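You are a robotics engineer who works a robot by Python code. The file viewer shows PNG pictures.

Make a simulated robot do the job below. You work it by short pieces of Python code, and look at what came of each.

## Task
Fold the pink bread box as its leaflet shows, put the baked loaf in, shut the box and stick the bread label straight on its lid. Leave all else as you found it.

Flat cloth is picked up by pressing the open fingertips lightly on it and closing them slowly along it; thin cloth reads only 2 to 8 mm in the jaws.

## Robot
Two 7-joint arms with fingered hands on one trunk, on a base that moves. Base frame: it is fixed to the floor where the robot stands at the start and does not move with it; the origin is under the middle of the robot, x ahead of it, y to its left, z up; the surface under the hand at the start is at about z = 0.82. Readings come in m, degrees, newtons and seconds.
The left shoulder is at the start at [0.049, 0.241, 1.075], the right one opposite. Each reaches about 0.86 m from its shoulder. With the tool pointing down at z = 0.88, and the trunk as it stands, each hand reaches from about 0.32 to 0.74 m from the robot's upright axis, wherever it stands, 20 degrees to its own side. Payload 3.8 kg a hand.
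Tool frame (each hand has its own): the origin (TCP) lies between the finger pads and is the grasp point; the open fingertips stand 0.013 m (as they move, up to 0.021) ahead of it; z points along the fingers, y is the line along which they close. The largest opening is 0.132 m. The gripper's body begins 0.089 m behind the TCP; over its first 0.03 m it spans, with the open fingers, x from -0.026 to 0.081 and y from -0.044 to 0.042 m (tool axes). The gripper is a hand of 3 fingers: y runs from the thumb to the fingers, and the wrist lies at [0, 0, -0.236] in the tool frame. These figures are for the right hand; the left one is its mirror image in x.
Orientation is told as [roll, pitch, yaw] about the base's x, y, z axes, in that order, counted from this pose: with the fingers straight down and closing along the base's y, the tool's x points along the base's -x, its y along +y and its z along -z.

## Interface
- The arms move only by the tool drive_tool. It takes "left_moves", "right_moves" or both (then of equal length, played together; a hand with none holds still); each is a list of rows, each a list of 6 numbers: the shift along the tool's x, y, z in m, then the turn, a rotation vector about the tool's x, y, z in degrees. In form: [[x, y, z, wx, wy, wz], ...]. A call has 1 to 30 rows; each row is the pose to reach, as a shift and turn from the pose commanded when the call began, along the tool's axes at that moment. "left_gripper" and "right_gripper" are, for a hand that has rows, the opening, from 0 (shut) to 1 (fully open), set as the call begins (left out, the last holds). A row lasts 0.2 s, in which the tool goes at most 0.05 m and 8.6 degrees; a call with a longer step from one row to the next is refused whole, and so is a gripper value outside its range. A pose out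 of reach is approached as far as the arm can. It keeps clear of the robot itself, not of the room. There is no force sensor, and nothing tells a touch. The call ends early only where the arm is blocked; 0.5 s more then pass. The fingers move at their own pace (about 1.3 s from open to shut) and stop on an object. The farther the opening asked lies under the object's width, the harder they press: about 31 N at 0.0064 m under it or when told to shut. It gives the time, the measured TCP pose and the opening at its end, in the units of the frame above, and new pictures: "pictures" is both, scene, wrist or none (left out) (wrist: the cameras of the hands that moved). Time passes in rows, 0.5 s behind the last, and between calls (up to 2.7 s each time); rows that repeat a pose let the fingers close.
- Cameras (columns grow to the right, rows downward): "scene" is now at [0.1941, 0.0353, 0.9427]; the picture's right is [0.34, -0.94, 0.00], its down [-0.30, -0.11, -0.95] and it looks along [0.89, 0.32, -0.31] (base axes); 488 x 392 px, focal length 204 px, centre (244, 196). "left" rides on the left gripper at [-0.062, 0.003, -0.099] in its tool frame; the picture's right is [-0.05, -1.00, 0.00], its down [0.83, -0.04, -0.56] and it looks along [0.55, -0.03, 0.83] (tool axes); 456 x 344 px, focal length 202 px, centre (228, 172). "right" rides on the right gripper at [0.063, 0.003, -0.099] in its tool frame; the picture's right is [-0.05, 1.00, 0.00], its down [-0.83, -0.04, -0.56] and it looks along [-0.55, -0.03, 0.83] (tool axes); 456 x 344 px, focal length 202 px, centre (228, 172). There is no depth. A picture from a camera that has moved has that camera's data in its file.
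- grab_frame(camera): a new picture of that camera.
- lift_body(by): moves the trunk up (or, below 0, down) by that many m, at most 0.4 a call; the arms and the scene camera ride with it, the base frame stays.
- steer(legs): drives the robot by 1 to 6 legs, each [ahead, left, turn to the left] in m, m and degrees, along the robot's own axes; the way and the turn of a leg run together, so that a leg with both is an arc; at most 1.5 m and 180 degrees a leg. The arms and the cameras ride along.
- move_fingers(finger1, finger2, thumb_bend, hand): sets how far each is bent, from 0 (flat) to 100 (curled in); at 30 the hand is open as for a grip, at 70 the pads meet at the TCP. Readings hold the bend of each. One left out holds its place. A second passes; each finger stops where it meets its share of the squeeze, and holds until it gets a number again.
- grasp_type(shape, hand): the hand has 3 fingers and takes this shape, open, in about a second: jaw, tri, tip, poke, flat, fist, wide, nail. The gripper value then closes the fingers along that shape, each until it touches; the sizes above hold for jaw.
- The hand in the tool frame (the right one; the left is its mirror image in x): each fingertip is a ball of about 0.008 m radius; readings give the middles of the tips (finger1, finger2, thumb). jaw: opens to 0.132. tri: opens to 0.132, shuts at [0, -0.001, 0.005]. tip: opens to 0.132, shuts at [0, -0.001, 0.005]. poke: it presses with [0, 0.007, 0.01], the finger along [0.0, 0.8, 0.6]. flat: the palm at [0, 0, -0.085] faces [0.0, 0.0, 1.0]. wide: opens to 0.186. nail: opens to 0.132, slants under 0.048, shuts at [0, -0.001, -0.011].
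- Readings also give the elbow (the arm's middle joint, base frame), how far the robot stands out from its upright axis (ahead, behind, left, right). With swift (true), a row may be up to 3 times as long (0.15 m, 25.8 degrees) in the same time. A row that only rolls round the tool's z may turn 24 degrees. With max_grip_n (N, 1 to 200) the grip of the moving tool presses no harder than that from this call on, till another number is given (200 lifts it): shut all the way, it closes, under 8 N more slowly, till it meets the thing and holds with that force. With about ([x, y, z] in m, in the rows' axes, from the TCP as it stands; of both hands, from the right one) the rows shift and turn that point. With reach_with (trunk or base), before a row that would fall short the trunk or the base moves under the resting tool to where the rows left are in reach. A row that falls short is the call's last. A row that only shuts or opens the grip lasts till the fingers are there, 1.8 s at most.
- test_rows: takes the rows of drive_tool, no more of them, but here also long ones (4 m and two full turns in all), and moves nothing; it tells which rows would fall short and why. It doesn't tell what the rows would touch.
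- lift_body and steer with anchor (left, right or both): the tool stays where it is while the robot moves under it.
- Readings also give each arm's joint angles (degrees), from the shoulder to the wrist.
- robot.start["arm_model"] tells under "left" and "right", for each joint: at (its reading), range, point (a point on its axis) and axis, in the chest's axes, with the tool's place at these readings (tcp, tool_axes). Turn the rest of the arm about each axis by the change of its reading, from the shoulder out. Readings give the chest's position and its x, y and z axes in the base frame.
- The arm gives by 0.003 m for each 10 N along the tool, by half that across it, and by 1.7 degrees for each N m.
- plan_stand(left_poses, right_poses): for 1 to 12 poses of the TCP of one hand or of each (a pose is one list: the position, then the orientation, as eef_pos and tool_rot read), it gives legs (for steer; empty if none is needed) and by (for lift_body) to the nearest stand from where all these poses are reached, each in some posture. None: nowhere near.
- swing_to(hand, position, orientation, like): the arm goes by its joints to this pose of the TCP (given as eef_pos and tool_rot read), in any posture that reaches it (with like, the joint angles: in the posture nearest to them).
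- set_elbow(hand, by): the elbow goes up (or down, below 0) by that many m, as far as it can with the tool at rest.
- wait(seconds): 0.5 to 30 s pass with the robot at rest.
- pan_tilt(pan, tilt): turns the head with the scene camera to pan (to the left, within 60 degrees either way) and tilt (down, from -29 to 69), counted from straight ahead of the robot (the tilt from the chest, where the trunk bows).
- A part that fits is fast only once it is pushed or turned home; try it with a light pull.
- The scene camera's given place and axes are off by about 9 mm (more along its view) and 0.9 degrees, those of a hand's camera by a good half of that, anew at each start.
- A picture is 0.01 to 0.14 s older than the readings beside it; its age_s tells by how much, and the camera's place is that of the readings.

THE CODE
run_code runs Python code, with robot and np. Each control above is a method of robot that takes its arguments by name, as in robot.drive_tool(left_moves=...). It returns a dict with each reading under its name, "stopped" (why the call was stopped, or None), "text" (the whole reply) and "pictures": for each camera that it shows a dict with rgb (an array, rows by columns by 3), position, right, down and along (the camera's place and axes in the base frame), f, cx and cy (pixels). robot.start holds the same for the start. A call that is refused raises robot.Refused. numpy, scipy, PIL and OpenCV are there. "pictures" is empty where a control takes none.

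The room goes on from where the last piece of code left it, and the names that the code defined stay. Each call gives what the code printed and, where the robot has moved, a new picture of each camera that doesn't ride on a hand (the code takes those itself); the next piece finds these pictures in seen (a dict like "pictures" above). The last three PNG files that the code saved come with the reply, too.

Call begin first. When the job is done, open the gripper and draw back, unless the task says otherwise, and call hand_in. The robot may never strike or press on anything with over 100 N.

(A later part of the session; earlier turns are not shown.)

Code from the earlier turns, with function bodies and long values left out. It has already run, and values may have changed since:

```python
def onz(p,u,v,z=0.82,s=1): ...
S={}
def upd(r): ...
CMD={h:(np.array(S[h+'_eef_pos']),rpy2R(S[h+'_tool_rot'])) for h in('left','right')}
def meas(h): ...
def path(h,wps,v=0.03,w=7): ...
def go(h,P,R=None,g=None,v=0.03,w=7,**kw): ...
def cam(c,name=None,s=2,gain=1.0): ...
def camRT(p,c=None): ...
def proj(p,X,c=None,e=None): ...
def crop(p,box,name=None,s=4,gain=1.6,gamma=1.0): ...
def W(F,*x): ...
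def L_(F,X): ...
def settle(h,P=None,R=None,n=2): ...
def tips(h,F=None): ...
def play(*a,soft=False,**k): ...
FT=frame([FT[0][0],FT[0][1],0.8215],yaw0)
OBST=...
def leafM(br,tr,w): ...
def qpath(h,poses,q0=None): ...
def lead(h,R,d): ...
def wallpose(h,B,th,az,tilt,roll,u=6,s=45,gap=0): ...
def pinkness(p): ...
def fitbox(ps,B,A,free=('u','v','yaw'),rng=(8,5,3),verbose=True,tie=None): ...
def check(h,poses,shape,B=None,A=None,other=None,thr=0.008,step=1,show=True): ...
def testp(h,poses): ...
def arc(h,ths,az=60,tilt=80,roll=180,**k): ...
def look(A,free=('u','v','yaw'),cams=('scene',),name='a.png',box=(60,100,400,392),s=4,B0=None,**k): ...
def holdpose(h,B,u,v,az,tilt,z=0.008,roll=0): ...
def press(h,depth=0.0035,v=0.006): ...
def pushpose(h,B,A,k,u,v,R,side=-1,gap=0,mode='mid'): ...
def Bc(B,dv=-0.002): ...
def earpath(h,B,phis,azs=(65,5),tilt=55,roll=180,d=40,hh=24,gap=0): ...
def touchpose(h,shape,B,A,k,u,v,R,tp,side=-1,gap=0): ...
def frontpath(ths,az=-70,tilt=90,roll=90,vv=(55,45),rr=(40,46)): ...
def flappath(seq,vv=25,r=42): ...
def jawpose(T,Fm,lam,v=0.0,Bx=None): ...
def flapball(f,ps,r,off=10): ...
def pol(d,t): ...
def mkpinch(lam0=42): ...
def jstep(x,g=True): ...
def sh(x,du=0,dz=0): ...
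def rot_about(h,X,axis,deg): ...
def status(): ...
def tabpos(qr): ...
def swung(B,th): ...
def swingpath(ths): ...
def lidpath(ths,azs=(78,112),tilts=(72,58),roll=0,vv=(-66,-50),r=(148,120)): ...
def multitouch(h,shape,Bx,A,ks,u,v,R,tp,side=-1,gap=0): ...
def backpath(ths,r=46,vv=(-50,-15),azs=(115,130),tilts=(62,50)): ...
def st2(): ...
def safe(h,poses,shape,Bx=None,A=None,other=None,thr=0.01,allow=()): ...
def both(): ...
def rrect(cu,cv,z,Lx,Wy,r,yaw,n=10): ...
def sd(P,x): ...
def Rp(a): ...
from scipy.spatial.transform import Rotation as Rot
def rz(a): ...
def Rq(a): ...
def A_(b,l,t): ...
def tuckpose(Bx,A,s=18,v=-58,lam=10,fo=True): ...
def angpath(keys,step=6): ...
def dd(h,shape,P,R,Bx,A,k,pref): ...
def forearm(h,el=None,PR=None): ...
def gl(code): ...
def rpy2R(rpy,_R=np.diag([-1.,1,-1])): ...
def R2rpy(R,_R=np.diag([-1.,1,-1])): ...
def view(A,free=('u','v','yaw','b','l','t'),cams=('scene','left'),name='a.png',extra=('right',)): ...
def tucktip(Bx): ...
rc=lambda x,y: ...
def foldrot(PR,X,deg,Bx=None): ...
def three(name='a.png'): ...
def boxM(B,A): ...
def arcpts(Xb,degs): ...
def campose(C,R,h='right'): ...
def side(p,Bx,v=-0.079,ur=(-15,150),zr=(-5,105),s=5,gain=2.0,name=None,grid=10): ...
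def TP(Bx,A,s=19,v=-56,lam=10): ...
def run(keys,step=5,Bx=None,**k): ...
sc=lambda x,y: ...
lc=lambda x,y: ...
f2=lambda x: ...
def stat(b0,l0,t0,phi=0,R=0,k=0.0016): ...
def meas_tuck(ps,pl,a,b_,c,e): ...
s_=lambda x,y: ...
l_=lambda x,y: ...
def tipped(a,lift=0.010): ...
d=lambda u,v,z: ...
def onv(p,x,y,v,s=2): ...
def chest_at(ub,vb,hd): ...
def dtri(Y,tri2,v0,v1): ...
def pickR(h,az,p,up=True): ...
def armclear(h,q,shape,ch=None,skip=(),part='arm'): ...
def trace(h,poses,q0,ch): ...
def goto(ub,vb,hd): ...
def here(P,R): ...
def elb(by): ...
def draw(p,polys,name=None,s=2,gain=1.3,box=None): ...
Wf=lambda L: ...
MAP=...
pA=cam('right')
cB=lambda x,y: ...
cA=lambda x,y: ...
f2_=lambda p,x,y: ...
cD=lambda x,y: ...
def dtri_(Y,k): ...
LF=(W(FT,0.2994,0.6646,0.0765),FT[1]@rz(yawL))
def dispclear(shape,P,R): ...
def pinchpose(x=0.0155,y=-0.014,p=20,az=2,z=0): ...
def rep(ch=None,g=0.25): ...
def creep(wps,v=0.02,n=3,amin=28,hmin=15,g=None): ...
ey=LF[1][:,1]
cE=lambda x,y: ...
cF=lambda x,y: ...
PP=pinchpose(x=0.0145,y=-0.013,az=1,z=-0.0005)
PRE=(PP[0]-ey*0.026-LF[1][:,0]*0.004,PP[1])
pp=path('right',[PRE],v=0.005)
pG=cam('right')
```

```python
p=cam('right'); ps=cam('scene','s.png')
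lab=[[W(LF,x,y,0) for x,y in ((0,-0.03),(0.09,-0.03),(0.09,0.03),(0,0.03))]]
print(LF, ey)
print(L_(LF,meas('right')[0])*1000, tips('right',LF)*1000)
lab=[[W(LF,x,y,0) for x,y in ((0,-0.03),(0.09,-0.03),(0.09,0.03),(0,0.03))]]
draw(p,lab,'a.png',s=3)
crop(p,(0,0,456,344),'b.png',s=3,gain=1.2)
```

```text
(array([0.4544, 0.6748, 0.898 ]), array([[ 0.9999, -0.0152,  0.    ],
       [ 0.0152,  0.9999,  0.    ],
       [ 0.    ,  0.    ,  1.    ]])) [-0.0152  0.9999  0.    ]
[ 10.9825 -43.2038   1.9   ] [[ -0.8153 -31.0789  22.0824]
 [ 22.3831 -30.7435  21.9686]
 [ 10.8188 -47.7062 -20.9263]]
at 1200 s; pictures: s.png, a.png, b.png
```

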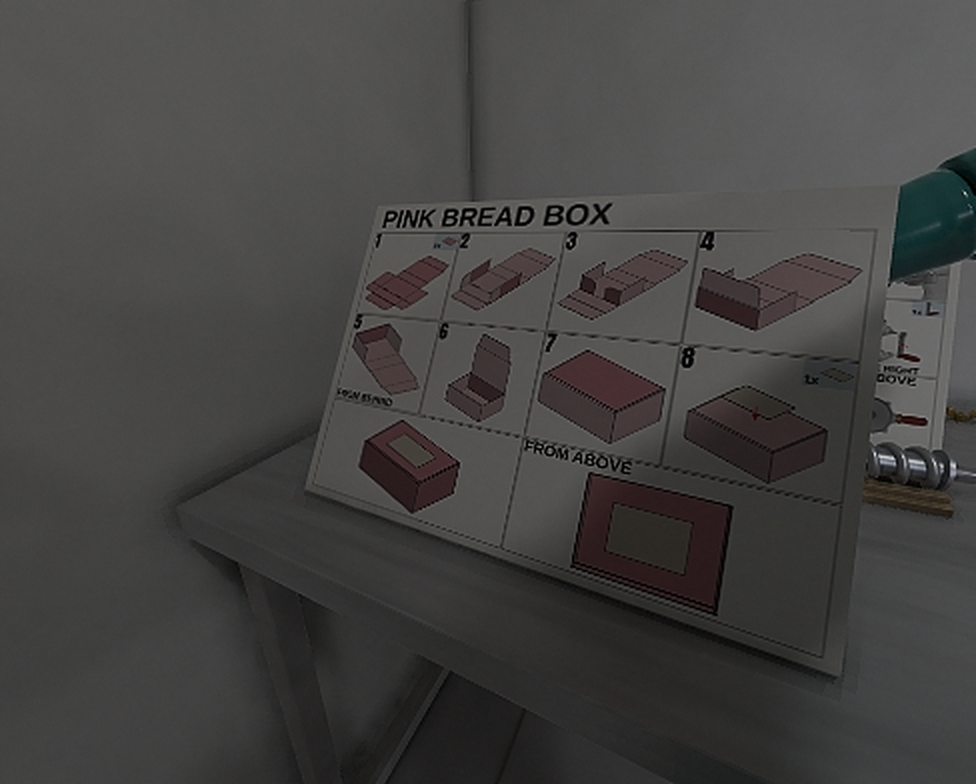

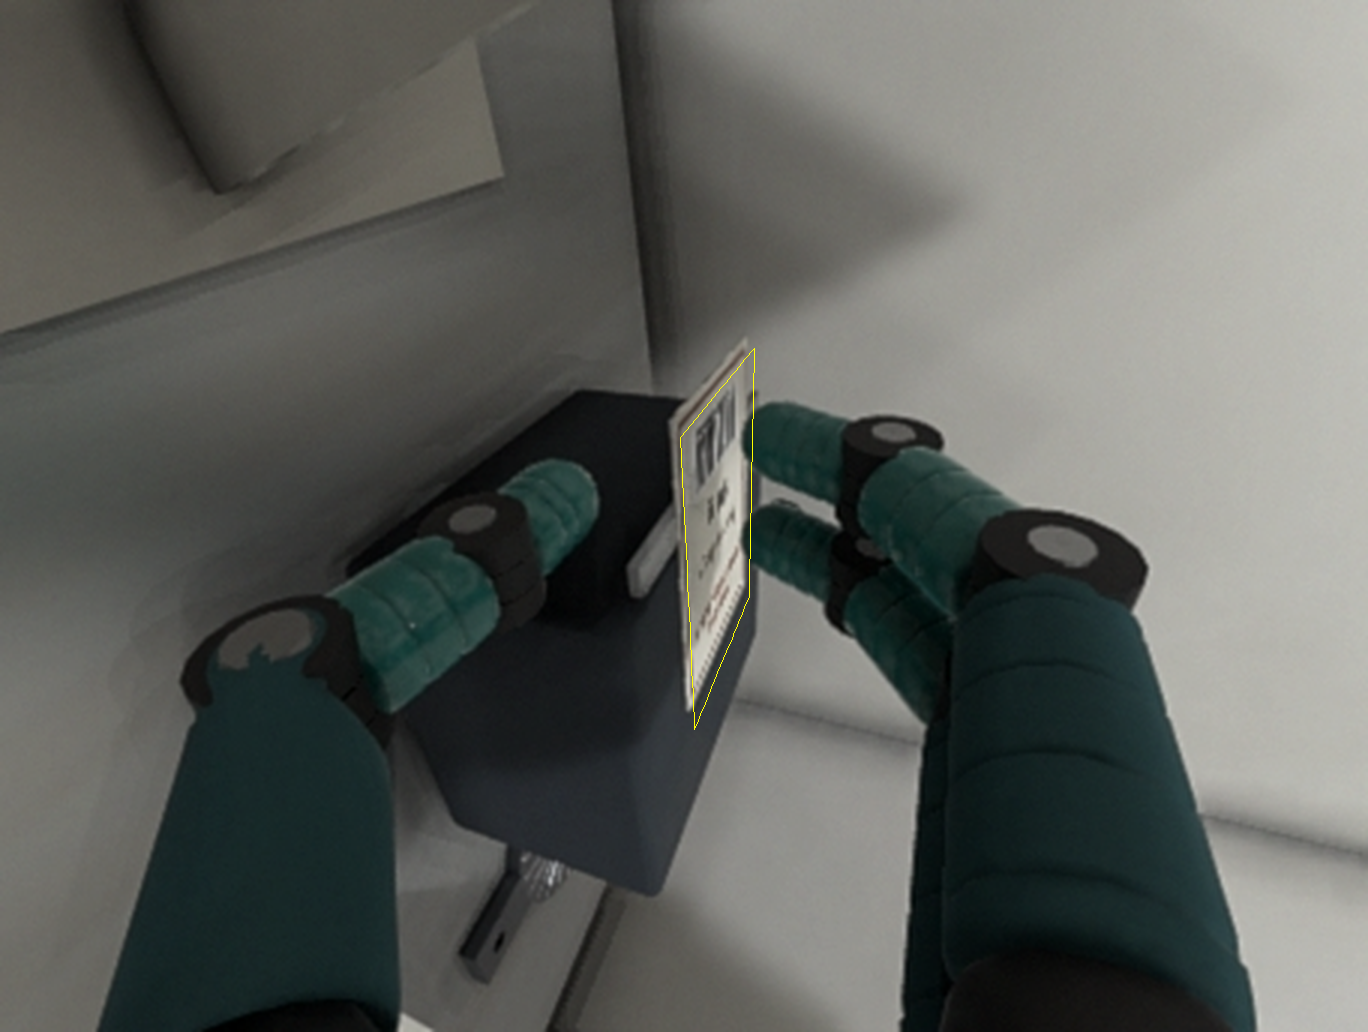

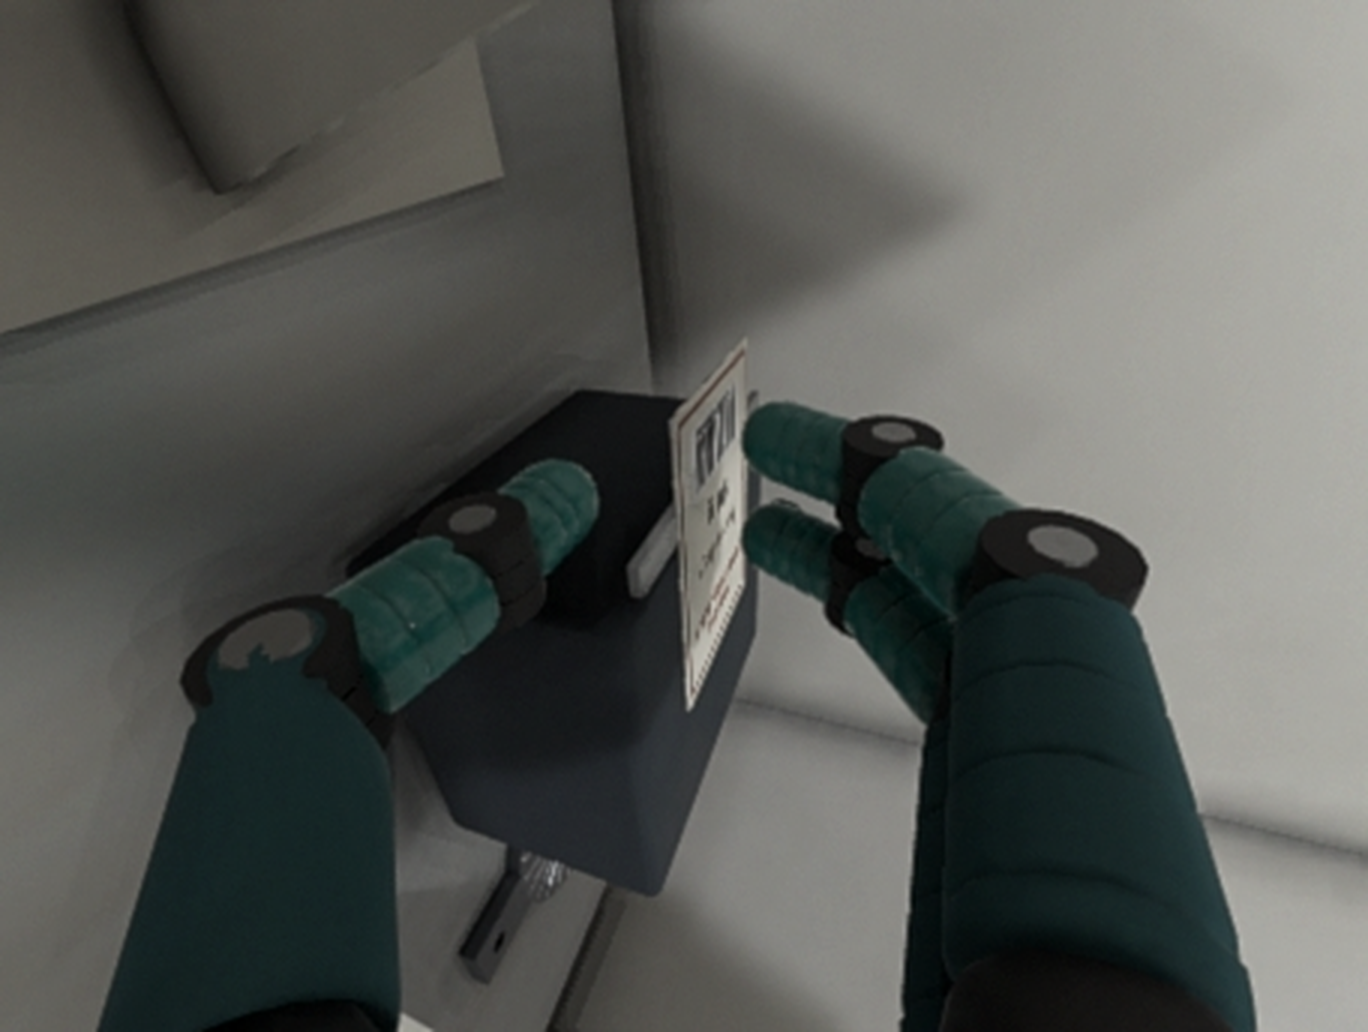

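```python
T=tips('right')
def circ(C,r,p):
    o,M,_,_=camRT(p); n=(C-o)/np.linalg.norm(C-o); a=np.cross(n,[0,0,1.]);a/=np.linalg.norm(a); b=np.cross(n,a)
    return [C+r*(a*np.cos(t)+b*np.sin(t)) for t in np.linspace(0,2*np.pi,17)[:-1]]
draw(p,lab+[circ(t,0.008,p) for t in T],'a.png',s=8,gain=1.2,box=(160,100,300,250))
crop(p,(160,100,300,250),'b.png',s=8,gain=1.2)
print(proj(p,np.array(lab[0])))
```

```text
[[226.9963 145.7943]
 [231.5748 243.1012]
 [249.6822 198.8598]
 [251.5546 116.0154]]
at 1200 s; pictures: a.png, b.png
```

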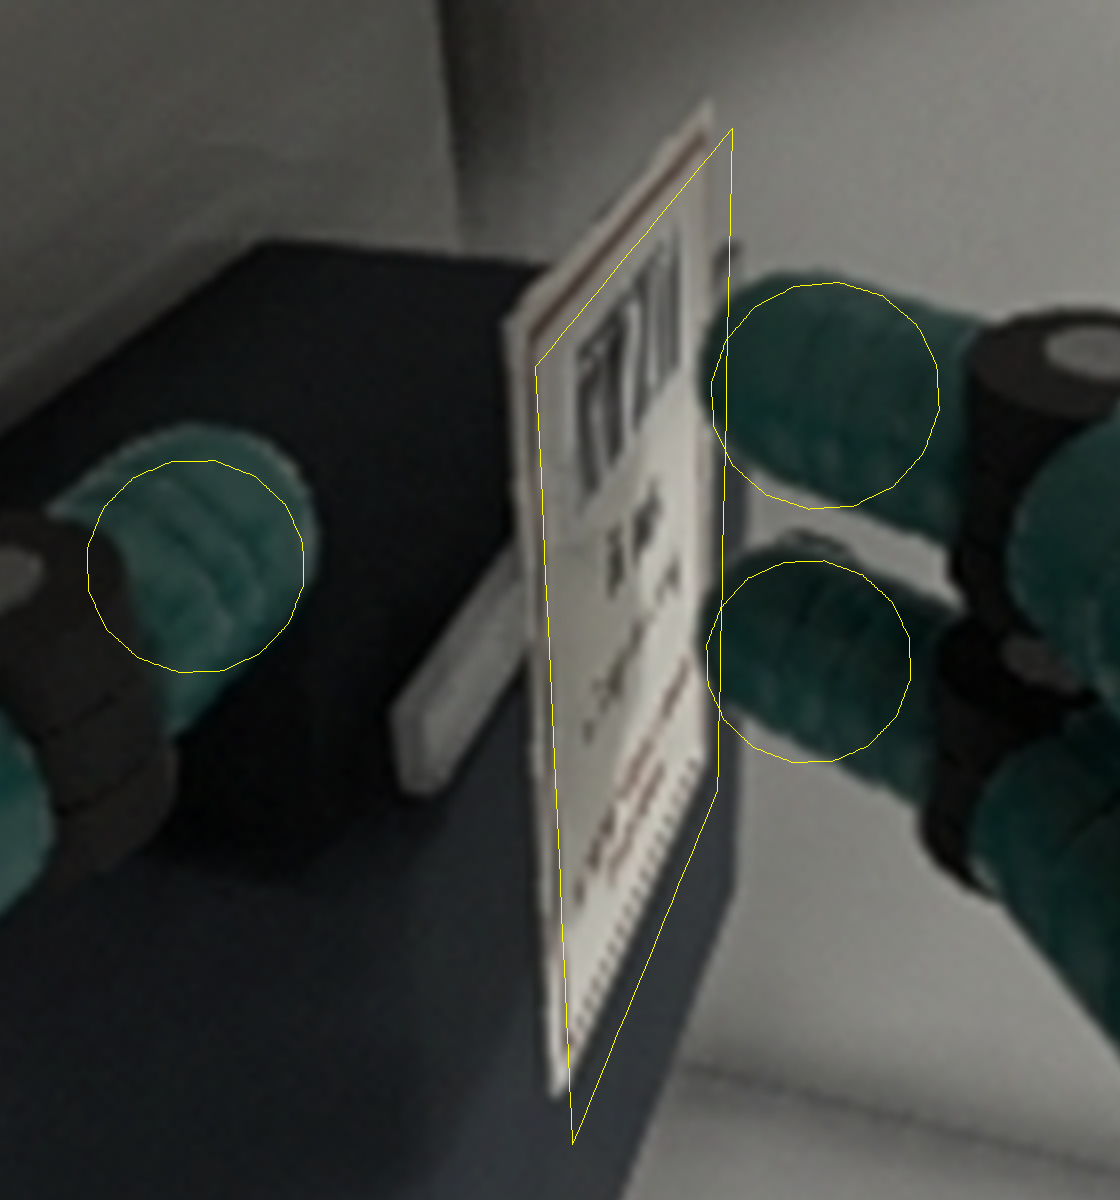

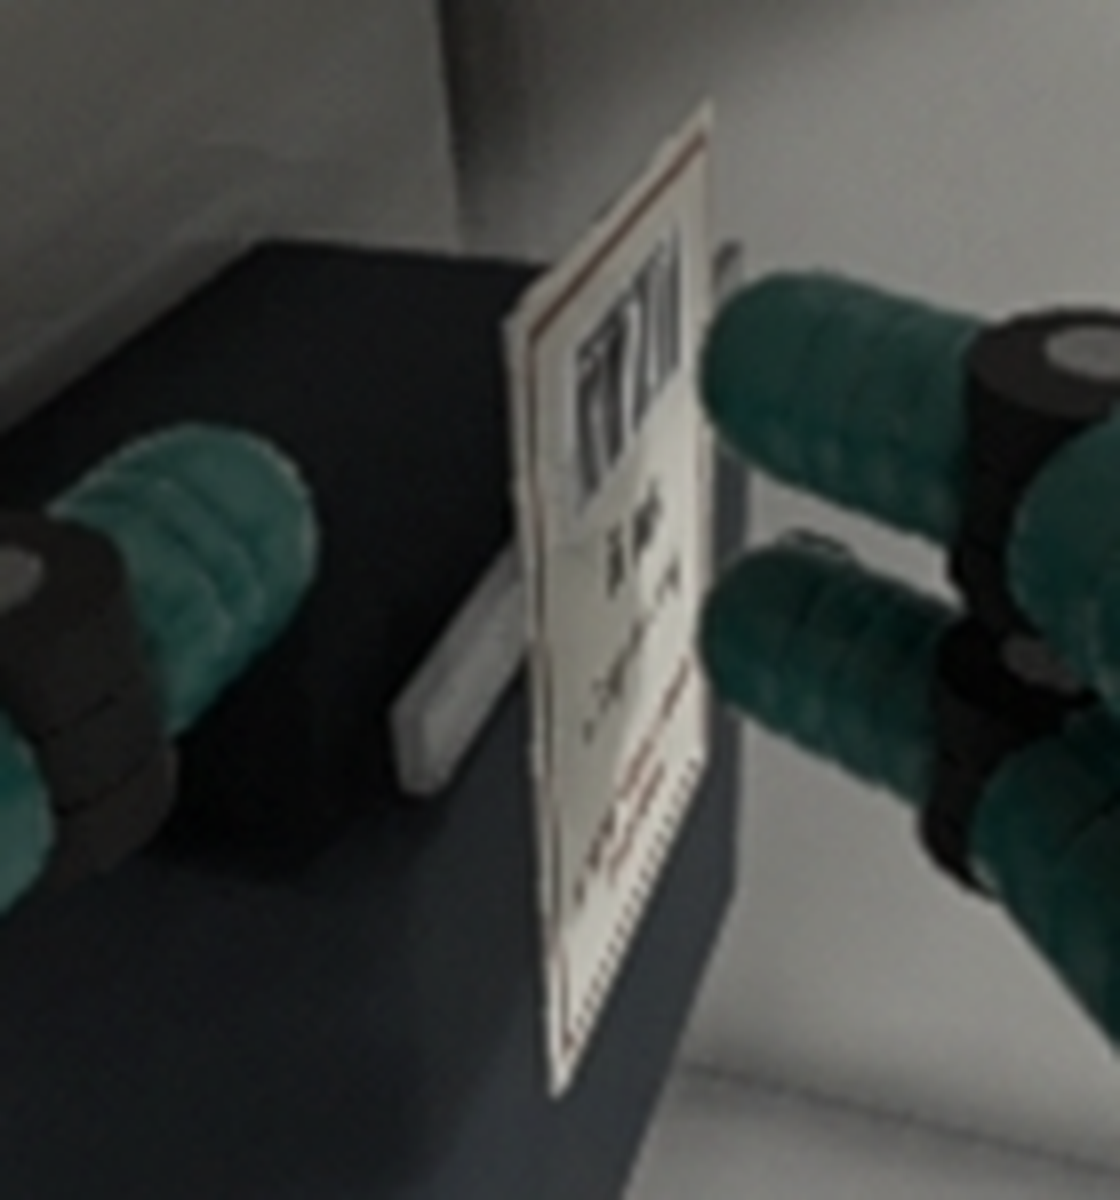

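```python
from scipy.optimize import least_squares
px=np.array([(503,318),(553,1100),(708,762),(712,97)])/8+[160,100]
cor=np.array([(0,-0.03,0),(0.09,-0.03,0),(0.09,0.03,0),(0,0.03,0)])
def labX(x,cor=cor,F=None):
    F=LF if F is None else F
    return (cor@Rot.from_rotvec(x[3:6]).as_matrix().T+x[:3])@F[1].T+F[0]
for off in ((0,0),(1,2.3)):
  for wrot in (1e3,10):
    r=least_squares(lambda x: np.r_[(proj(p,labX(x))-(px+off)).ravel(),x[3:5]*wrot,x[5]*10,x[:3]*100],np.zeros(6))
    print(off,(r.x[:3]*1000).round(1),np.degrees(r.x[3:]).round(1),r.fun[:8].round(1))
PP=pinchpose(x=0.0125,y=-0.013,az=1,z=-0.002)
print(L_(LF,PP[0])*1000, dispclear(0.22,*PP), dispclear(0.0,*PP))
```

```text
(0, 0) [-2.5  2.5 -3.1] [ 0.  -0.   0.1] [ 0.6  0.1 -0.   0.3 -0.9 -0.3 -0.2 -0.3]
(0, 0) [-2.2  3.2 -3.4] [ 0.8 -0.4 -0. ] [-0.1 -0.   0.1  0.1 -0.1 -0.1  0.1  0. ]
(1, 2.3) [-1.1  1.8 -2. ] [ 0.  -0.  -0.3] [ 1.   0.2 -0.3  0.4 -1.2 -0.5 -0.2 -0.4]
(1, 2.3) [-0.6  2.9 -2.6] [ 1.  -0.8 -0.6] [-0.  -0.   0.1  0.2 -0.1 -0.2  0.1  0.1]
[ 12.5708 -17.057    0.0089] ['body/thm 8.0', 'bar/f2tip 11.2'] ['body/thm 7.6', 'body/f2tip -0.6', 'bar/thd 3.8', 'bar/f2tip -5.1']
at 1200 s; pictures: none, as the robot has not moved
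```

```python
LF0=LF
LF=(W(LF0,-0.0013,0.0025,-0.0026),LF0[1])
PP=pinchpose(x=0.0142,y=-0.014,az=1,z=0)
print(dispclear(0.22,*PP))
creep([PP],v=0.008,n=3)
settle('right',*PP)
print(tips('right',LF)*1000)
p=cam('right')
lab=[[W(LF,x,y,0) for x,y in ((0,-0.03),(0.09,-0.03),(0.09,0.03),(0,0.03))]]
draw(p,lab+[circ(t,0.008,p) for t in tips('right')],'a.png',s=6,gain=1.2,box=(140,80,320,280))
crop(p,(140,80,320,280),'b.png',s=6,gain=1.2)
```

```text
['body/thm 6.3', 'bar/thm 11.7']
[  2.  83. -20. 102. -54.  -9. 133.] [0.28 0.15 0.29] [(34, 'panel/fore')] [(34, 'table/thp'), (40, 'bracket/palm')]
[  5.  83. -22. 101. -53.  -9. 132.] [0.29 0.16 0.29] [(34, 'panel/fore')] [(33, 'table/thp'), (40, 'bracket/palm')]
[[  3.579   -6.4906  23.5898]
 [ 26.7783  -6.3191  23.3565]
 [ 14.8797 -23.7264 -19.268 ]]
at 1204 s; pictures: scene, a.png, b.png
```

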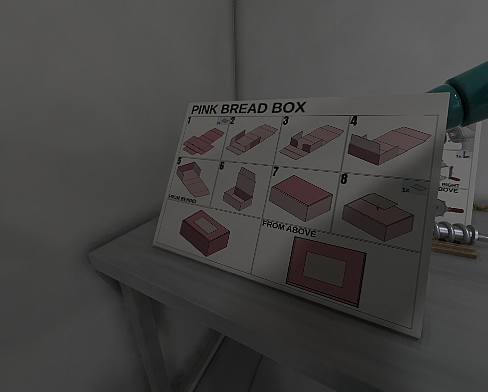

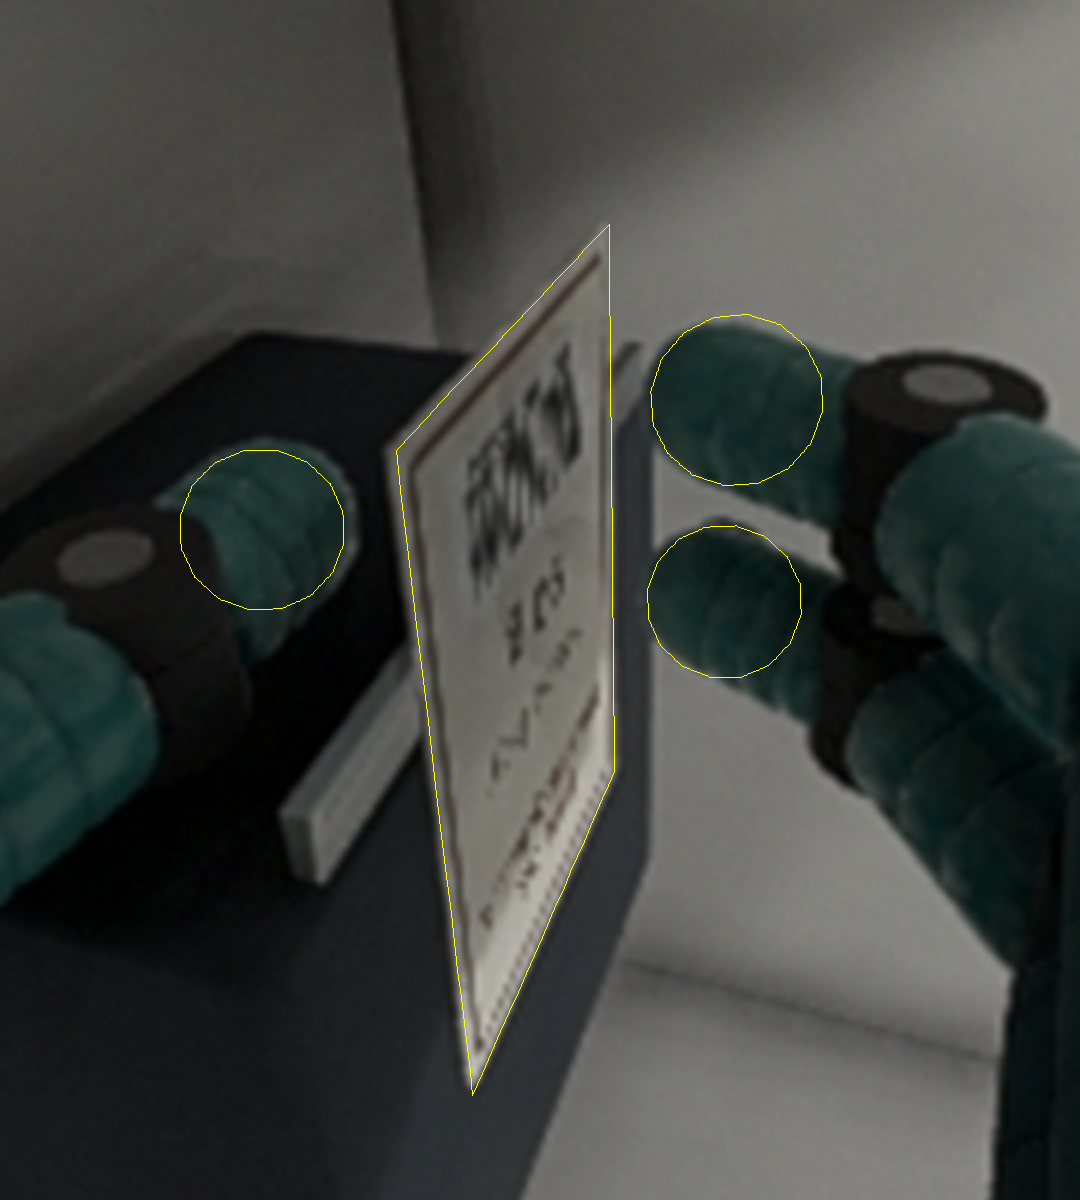

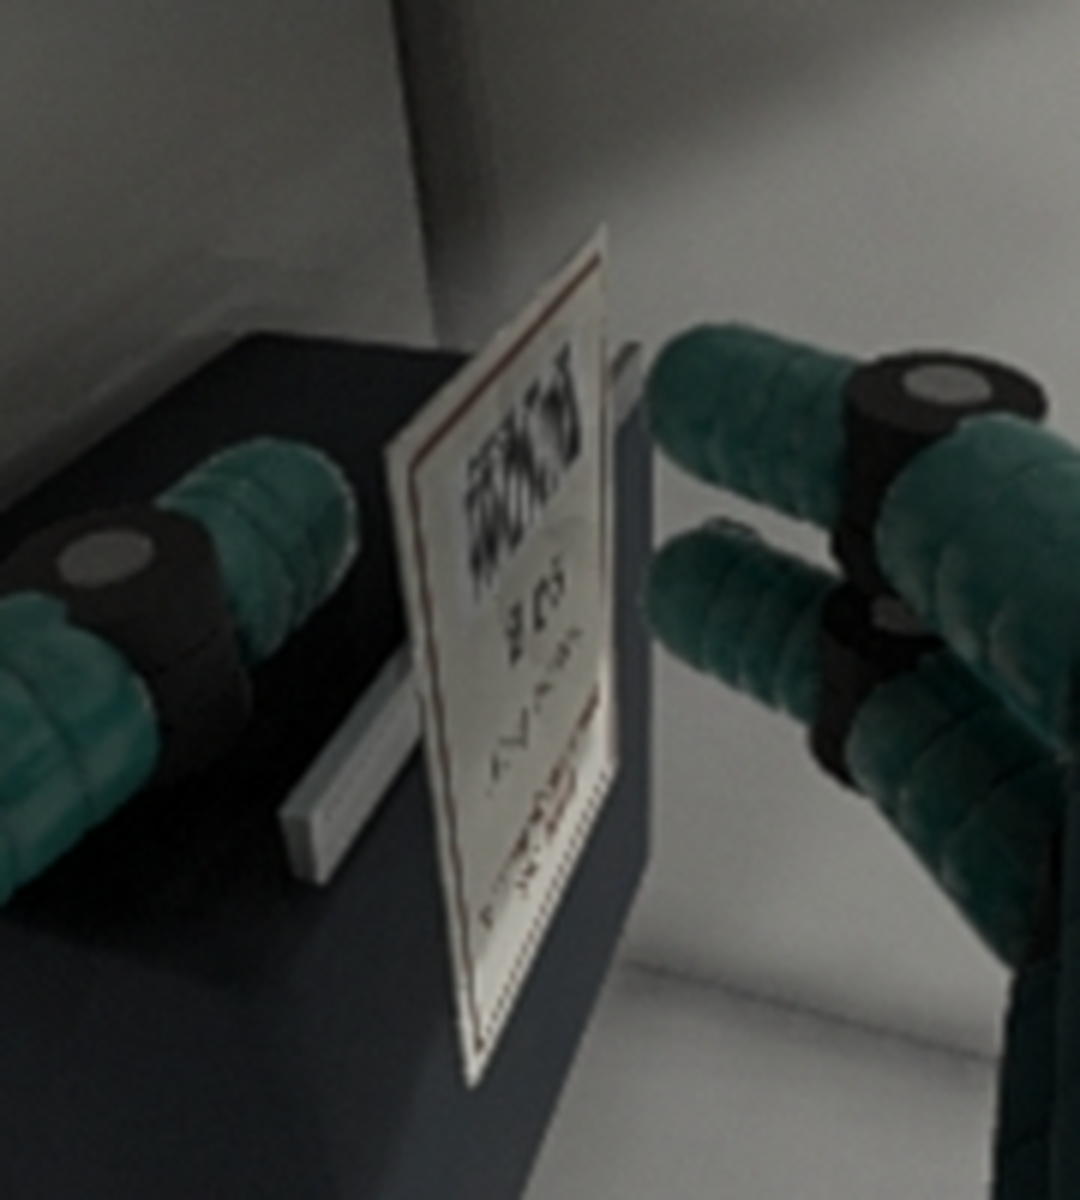

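```python
print(L_(LF,meas('right')[0])*1000, L_(LF,PP[0])*1000, S['right_fingertips'])
P=PP[0]+LF[1]@np.array([-0.0005,0,-0.001])
play(Rr=[(P,PP[1])]*3,rg=0.08,max_grip_n=6)
print(tips('right',LF)*1000, S['right_finger_gap'], S['right_fingertips'])
p=cam('right')
draw(p,lab+[circ(t,0.008,p) for t in tips('right')],'a.png',s=6,gain=1.2,box=(140,80,320,280))
crop(p,(140,80,320,280),'b.png',s=6,gain=1.2)
```

```text
[ 15.1901 -18.945    3.5   ] [ 14.2708 -18.057    2.0089] [[0.0115, 0.0232, 0.0048], [-0.0117, 0.023, 0.0047], [0.0003, -0.023, 0.0035]]
right [0.4672, 0.659, 0.8965] [69.6, 0.2, 1.7] gap 0.0123 err [ 0.1 -0.5  0.1] elb [0.4913, 0.1741, 1.1197] q [5.1, 84.1, -22.5, 101.2, -51.6, -9.6, 132.1]
[[  1.6956  -9.0272  11.948 ]
 [ 25.5985  -8.987   12.1915]
 [ 13.8651 -20.0642 -14.2248]] 0.0123 [[0.0121, 0.0135, 0.0053], [-0.0118, 0.0137, 0.0049], [0.0, -0.0149, 0.0039]]
at 1205 s; pictures: scene, a.png, b.png
```

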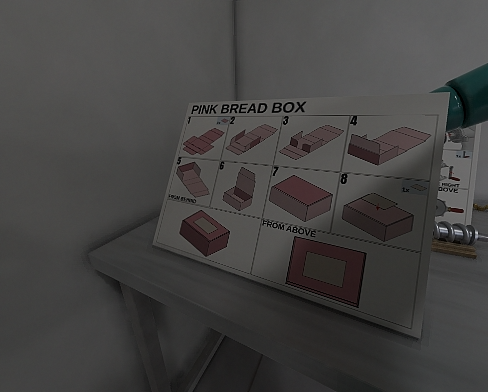

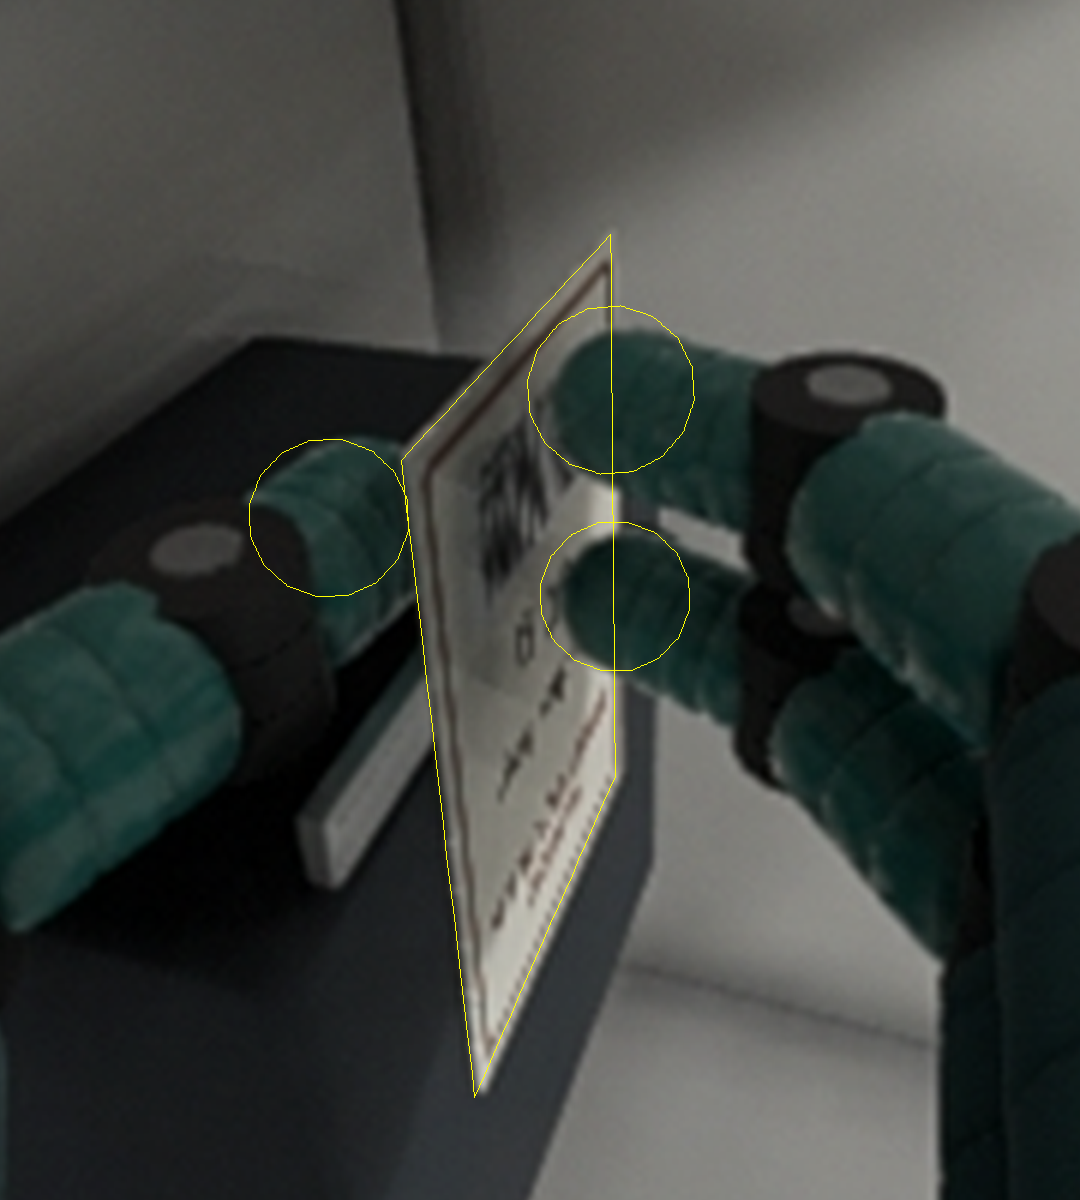

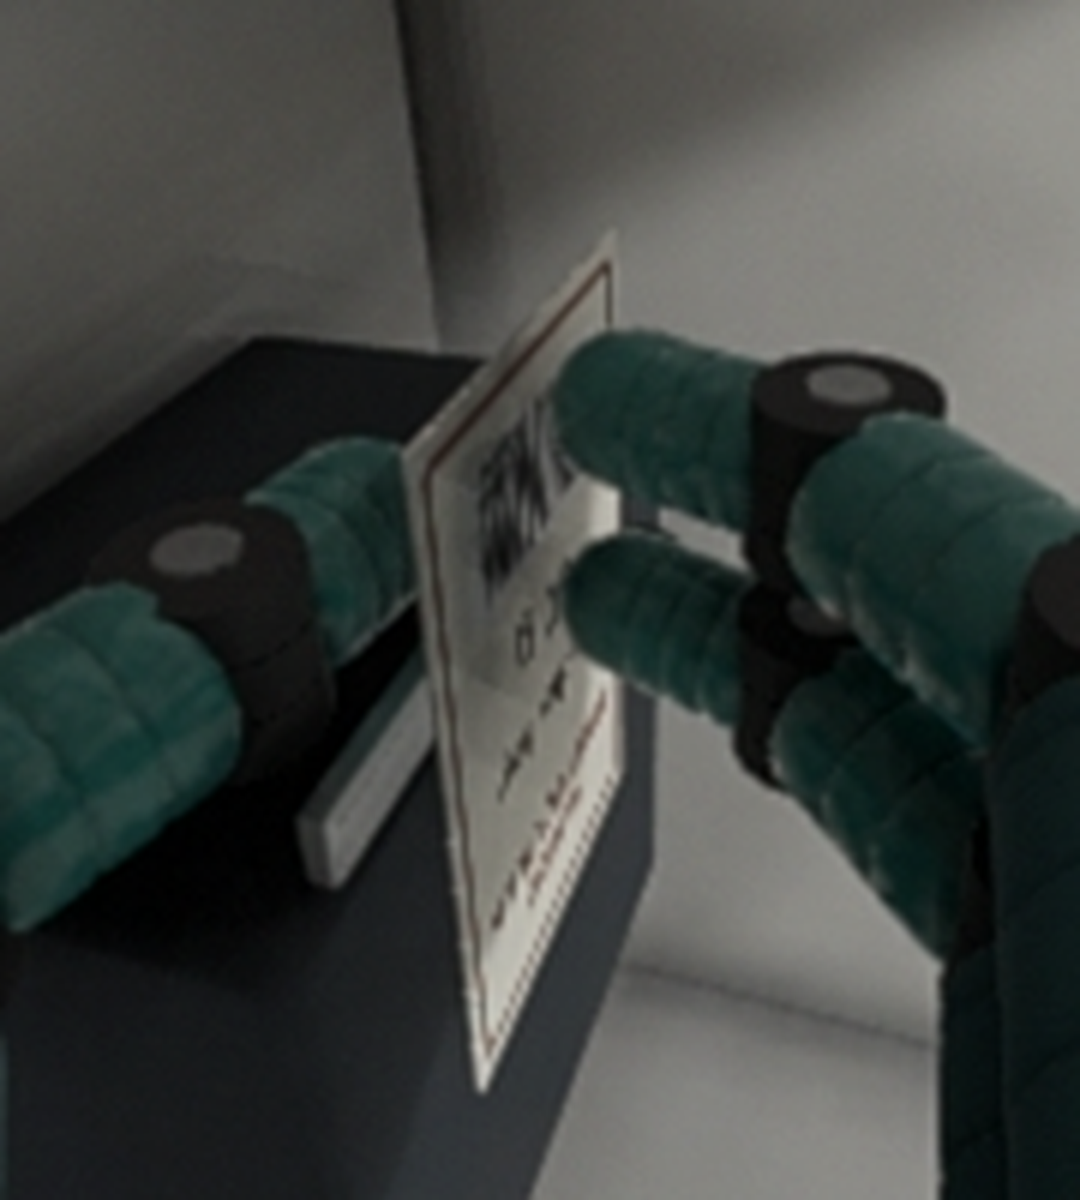

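```python
play(Rr=[(P+LF[1]@np.array([0.0005,0,0.0003]),PP[1])]*8,rg=0.0,max_grip_n=7)
upd(robot.wait(seconds=0.7))
print(tips('right',LF)*1000, S['right_finger_gap'], S['right_fingertips'],S['right_bend'])
p=cam('right')
draw(p,lab+[circ(t,0.008,p) for t in tips('right')],'a.png',s=6,gain=1.2,box=(140,80,320,280))
crop(p,(140,80,320,280),'b.png',s=6,gain=1.2)
```

```text
right [0.4682, 0.6585, 0.9] [69.6, 0.2, 1.7] gap 0.0 err [ 0.6 -1.   3.3] elb [0.4895, 0.1755, 1.1225] q [5.0, 84.2, -22.4, 101.3, -51.5, -9.7, 132.1]
[[  2.3144 -12.6008  10.3967]
 [ 26.9017 -11.6591   9.8793]
 [ 14.6456 -18.0616  -3.6597]] 0.0 [[0.0125, 0.0077, 0.0042], [-0.0121, 0.0075, 0.0049], [0.0002, -0.0074, 0.0038]] [70.0, 70.0, 70.0]
at 1208 s; pictures: scene, a.png, b.png
```

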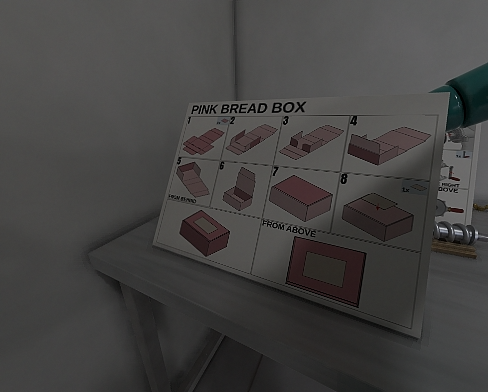

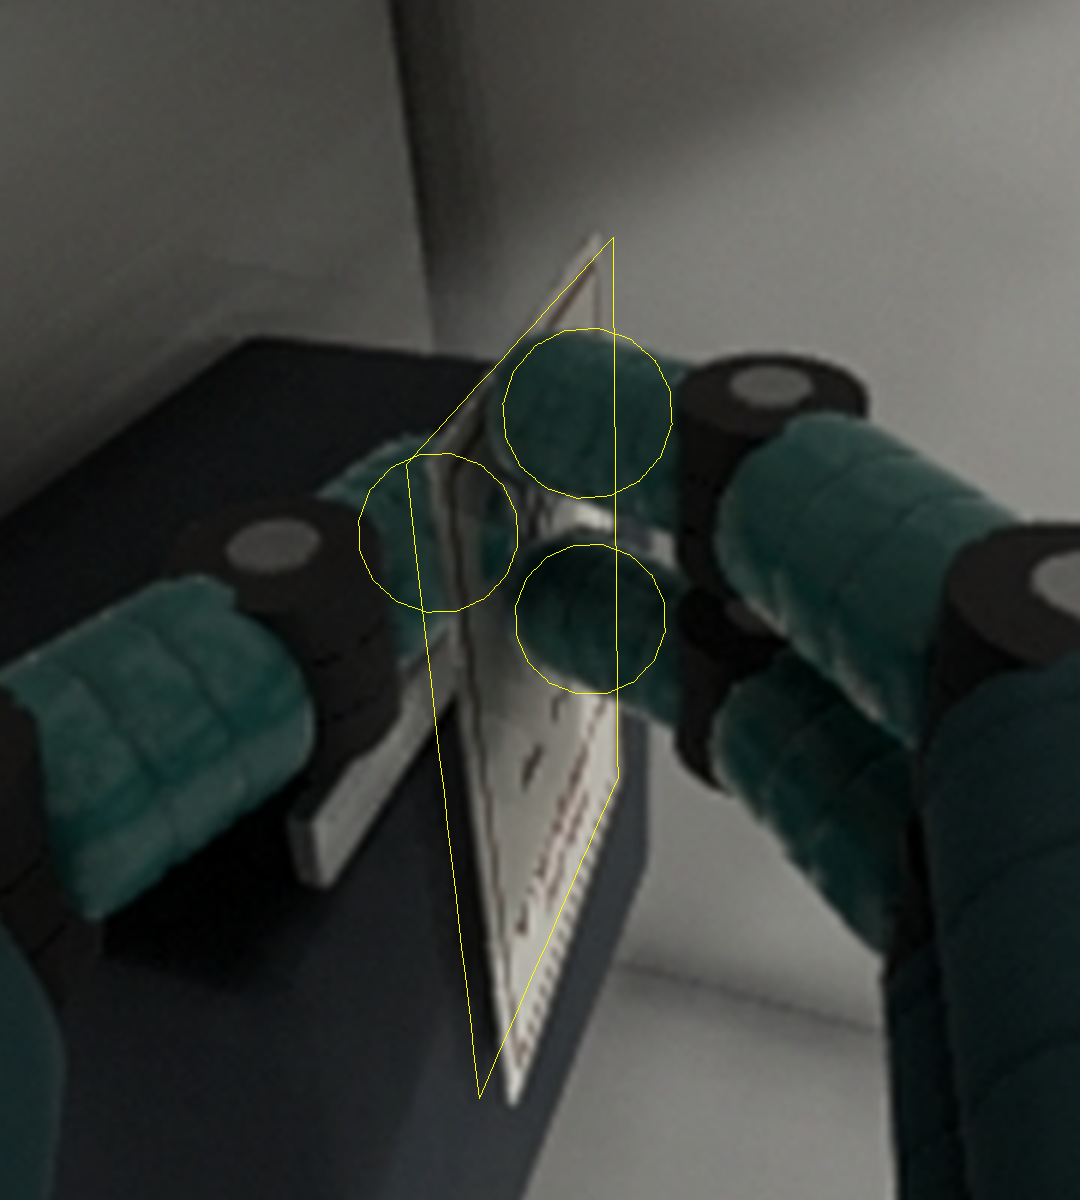

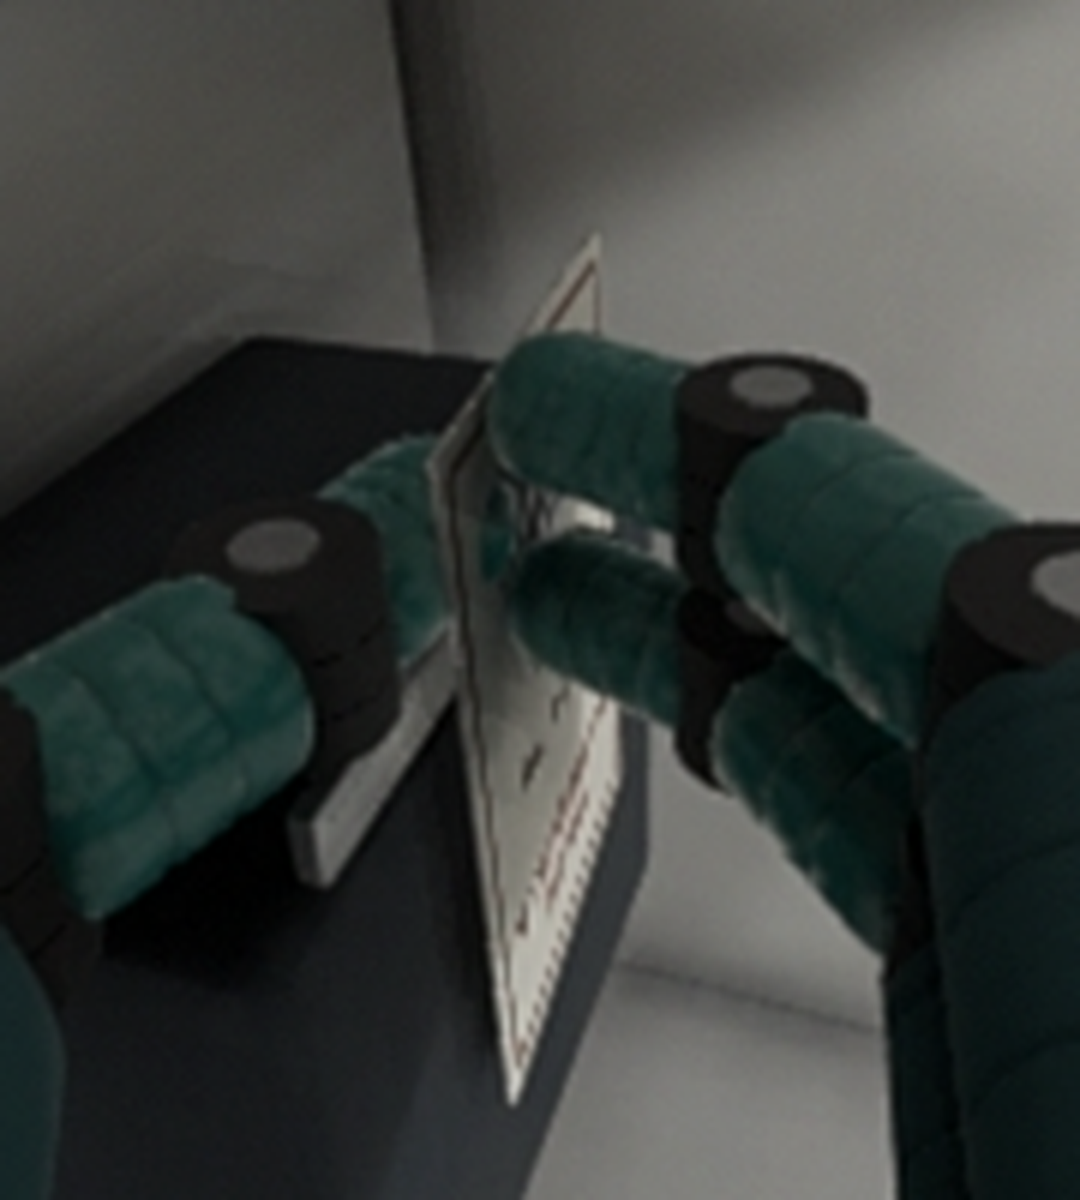

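```python
P0,R0_=CMD['right']
go('right',P0+np.array([0,0,0.014])+LF[1]@np.array([-0.002,0,0]),R0_,v=0.002)
print(tips('right',LF)*1000, S['right_finger_gap'], S['right_fingertips'],S['right_bend']); rep()
p=cam('right')
draw(p,lab+[circ(t,0.008,p) for t in tips('right')],'a.png',s=6,gain=1.2,box=(140,80,320,280))
crop(p,(140,80,320,280),'b.png',s=6,gain=1.2)
```

```text
right [0.4651, 0.6575, 0.9139] [69.6, 0.2, 1.7] gap 0.0 err [-0.5 -1.9  3.2] elb [0.4925, 0.1742, 1.1407] q [4.9, 88.4, -22.8, 103.8, -50.4, -11.5, 134.7]
[[ -0.5078 -13.0806  24.1213]
 [ 23.7869 -12.6118  23.7793]
 [ 11.732  -18.6651  12.0313]] 0.0 [[0.0122, 0.0077, 0.0047], [-0.0121, 0.0075, 0.0049], [0.0, -0.0056, 0.0035]] [70.0, 70.0, 70.0]
[  5.  88. -23. 104. -50. -12. 135.] [0.29 0.16 0.32] [(30, 'panel/fore')] [(43, 'brace1/cam'), (50, 'brace2/wrist')]
at 1210 s; pictures: scene, a.png, b.png
```

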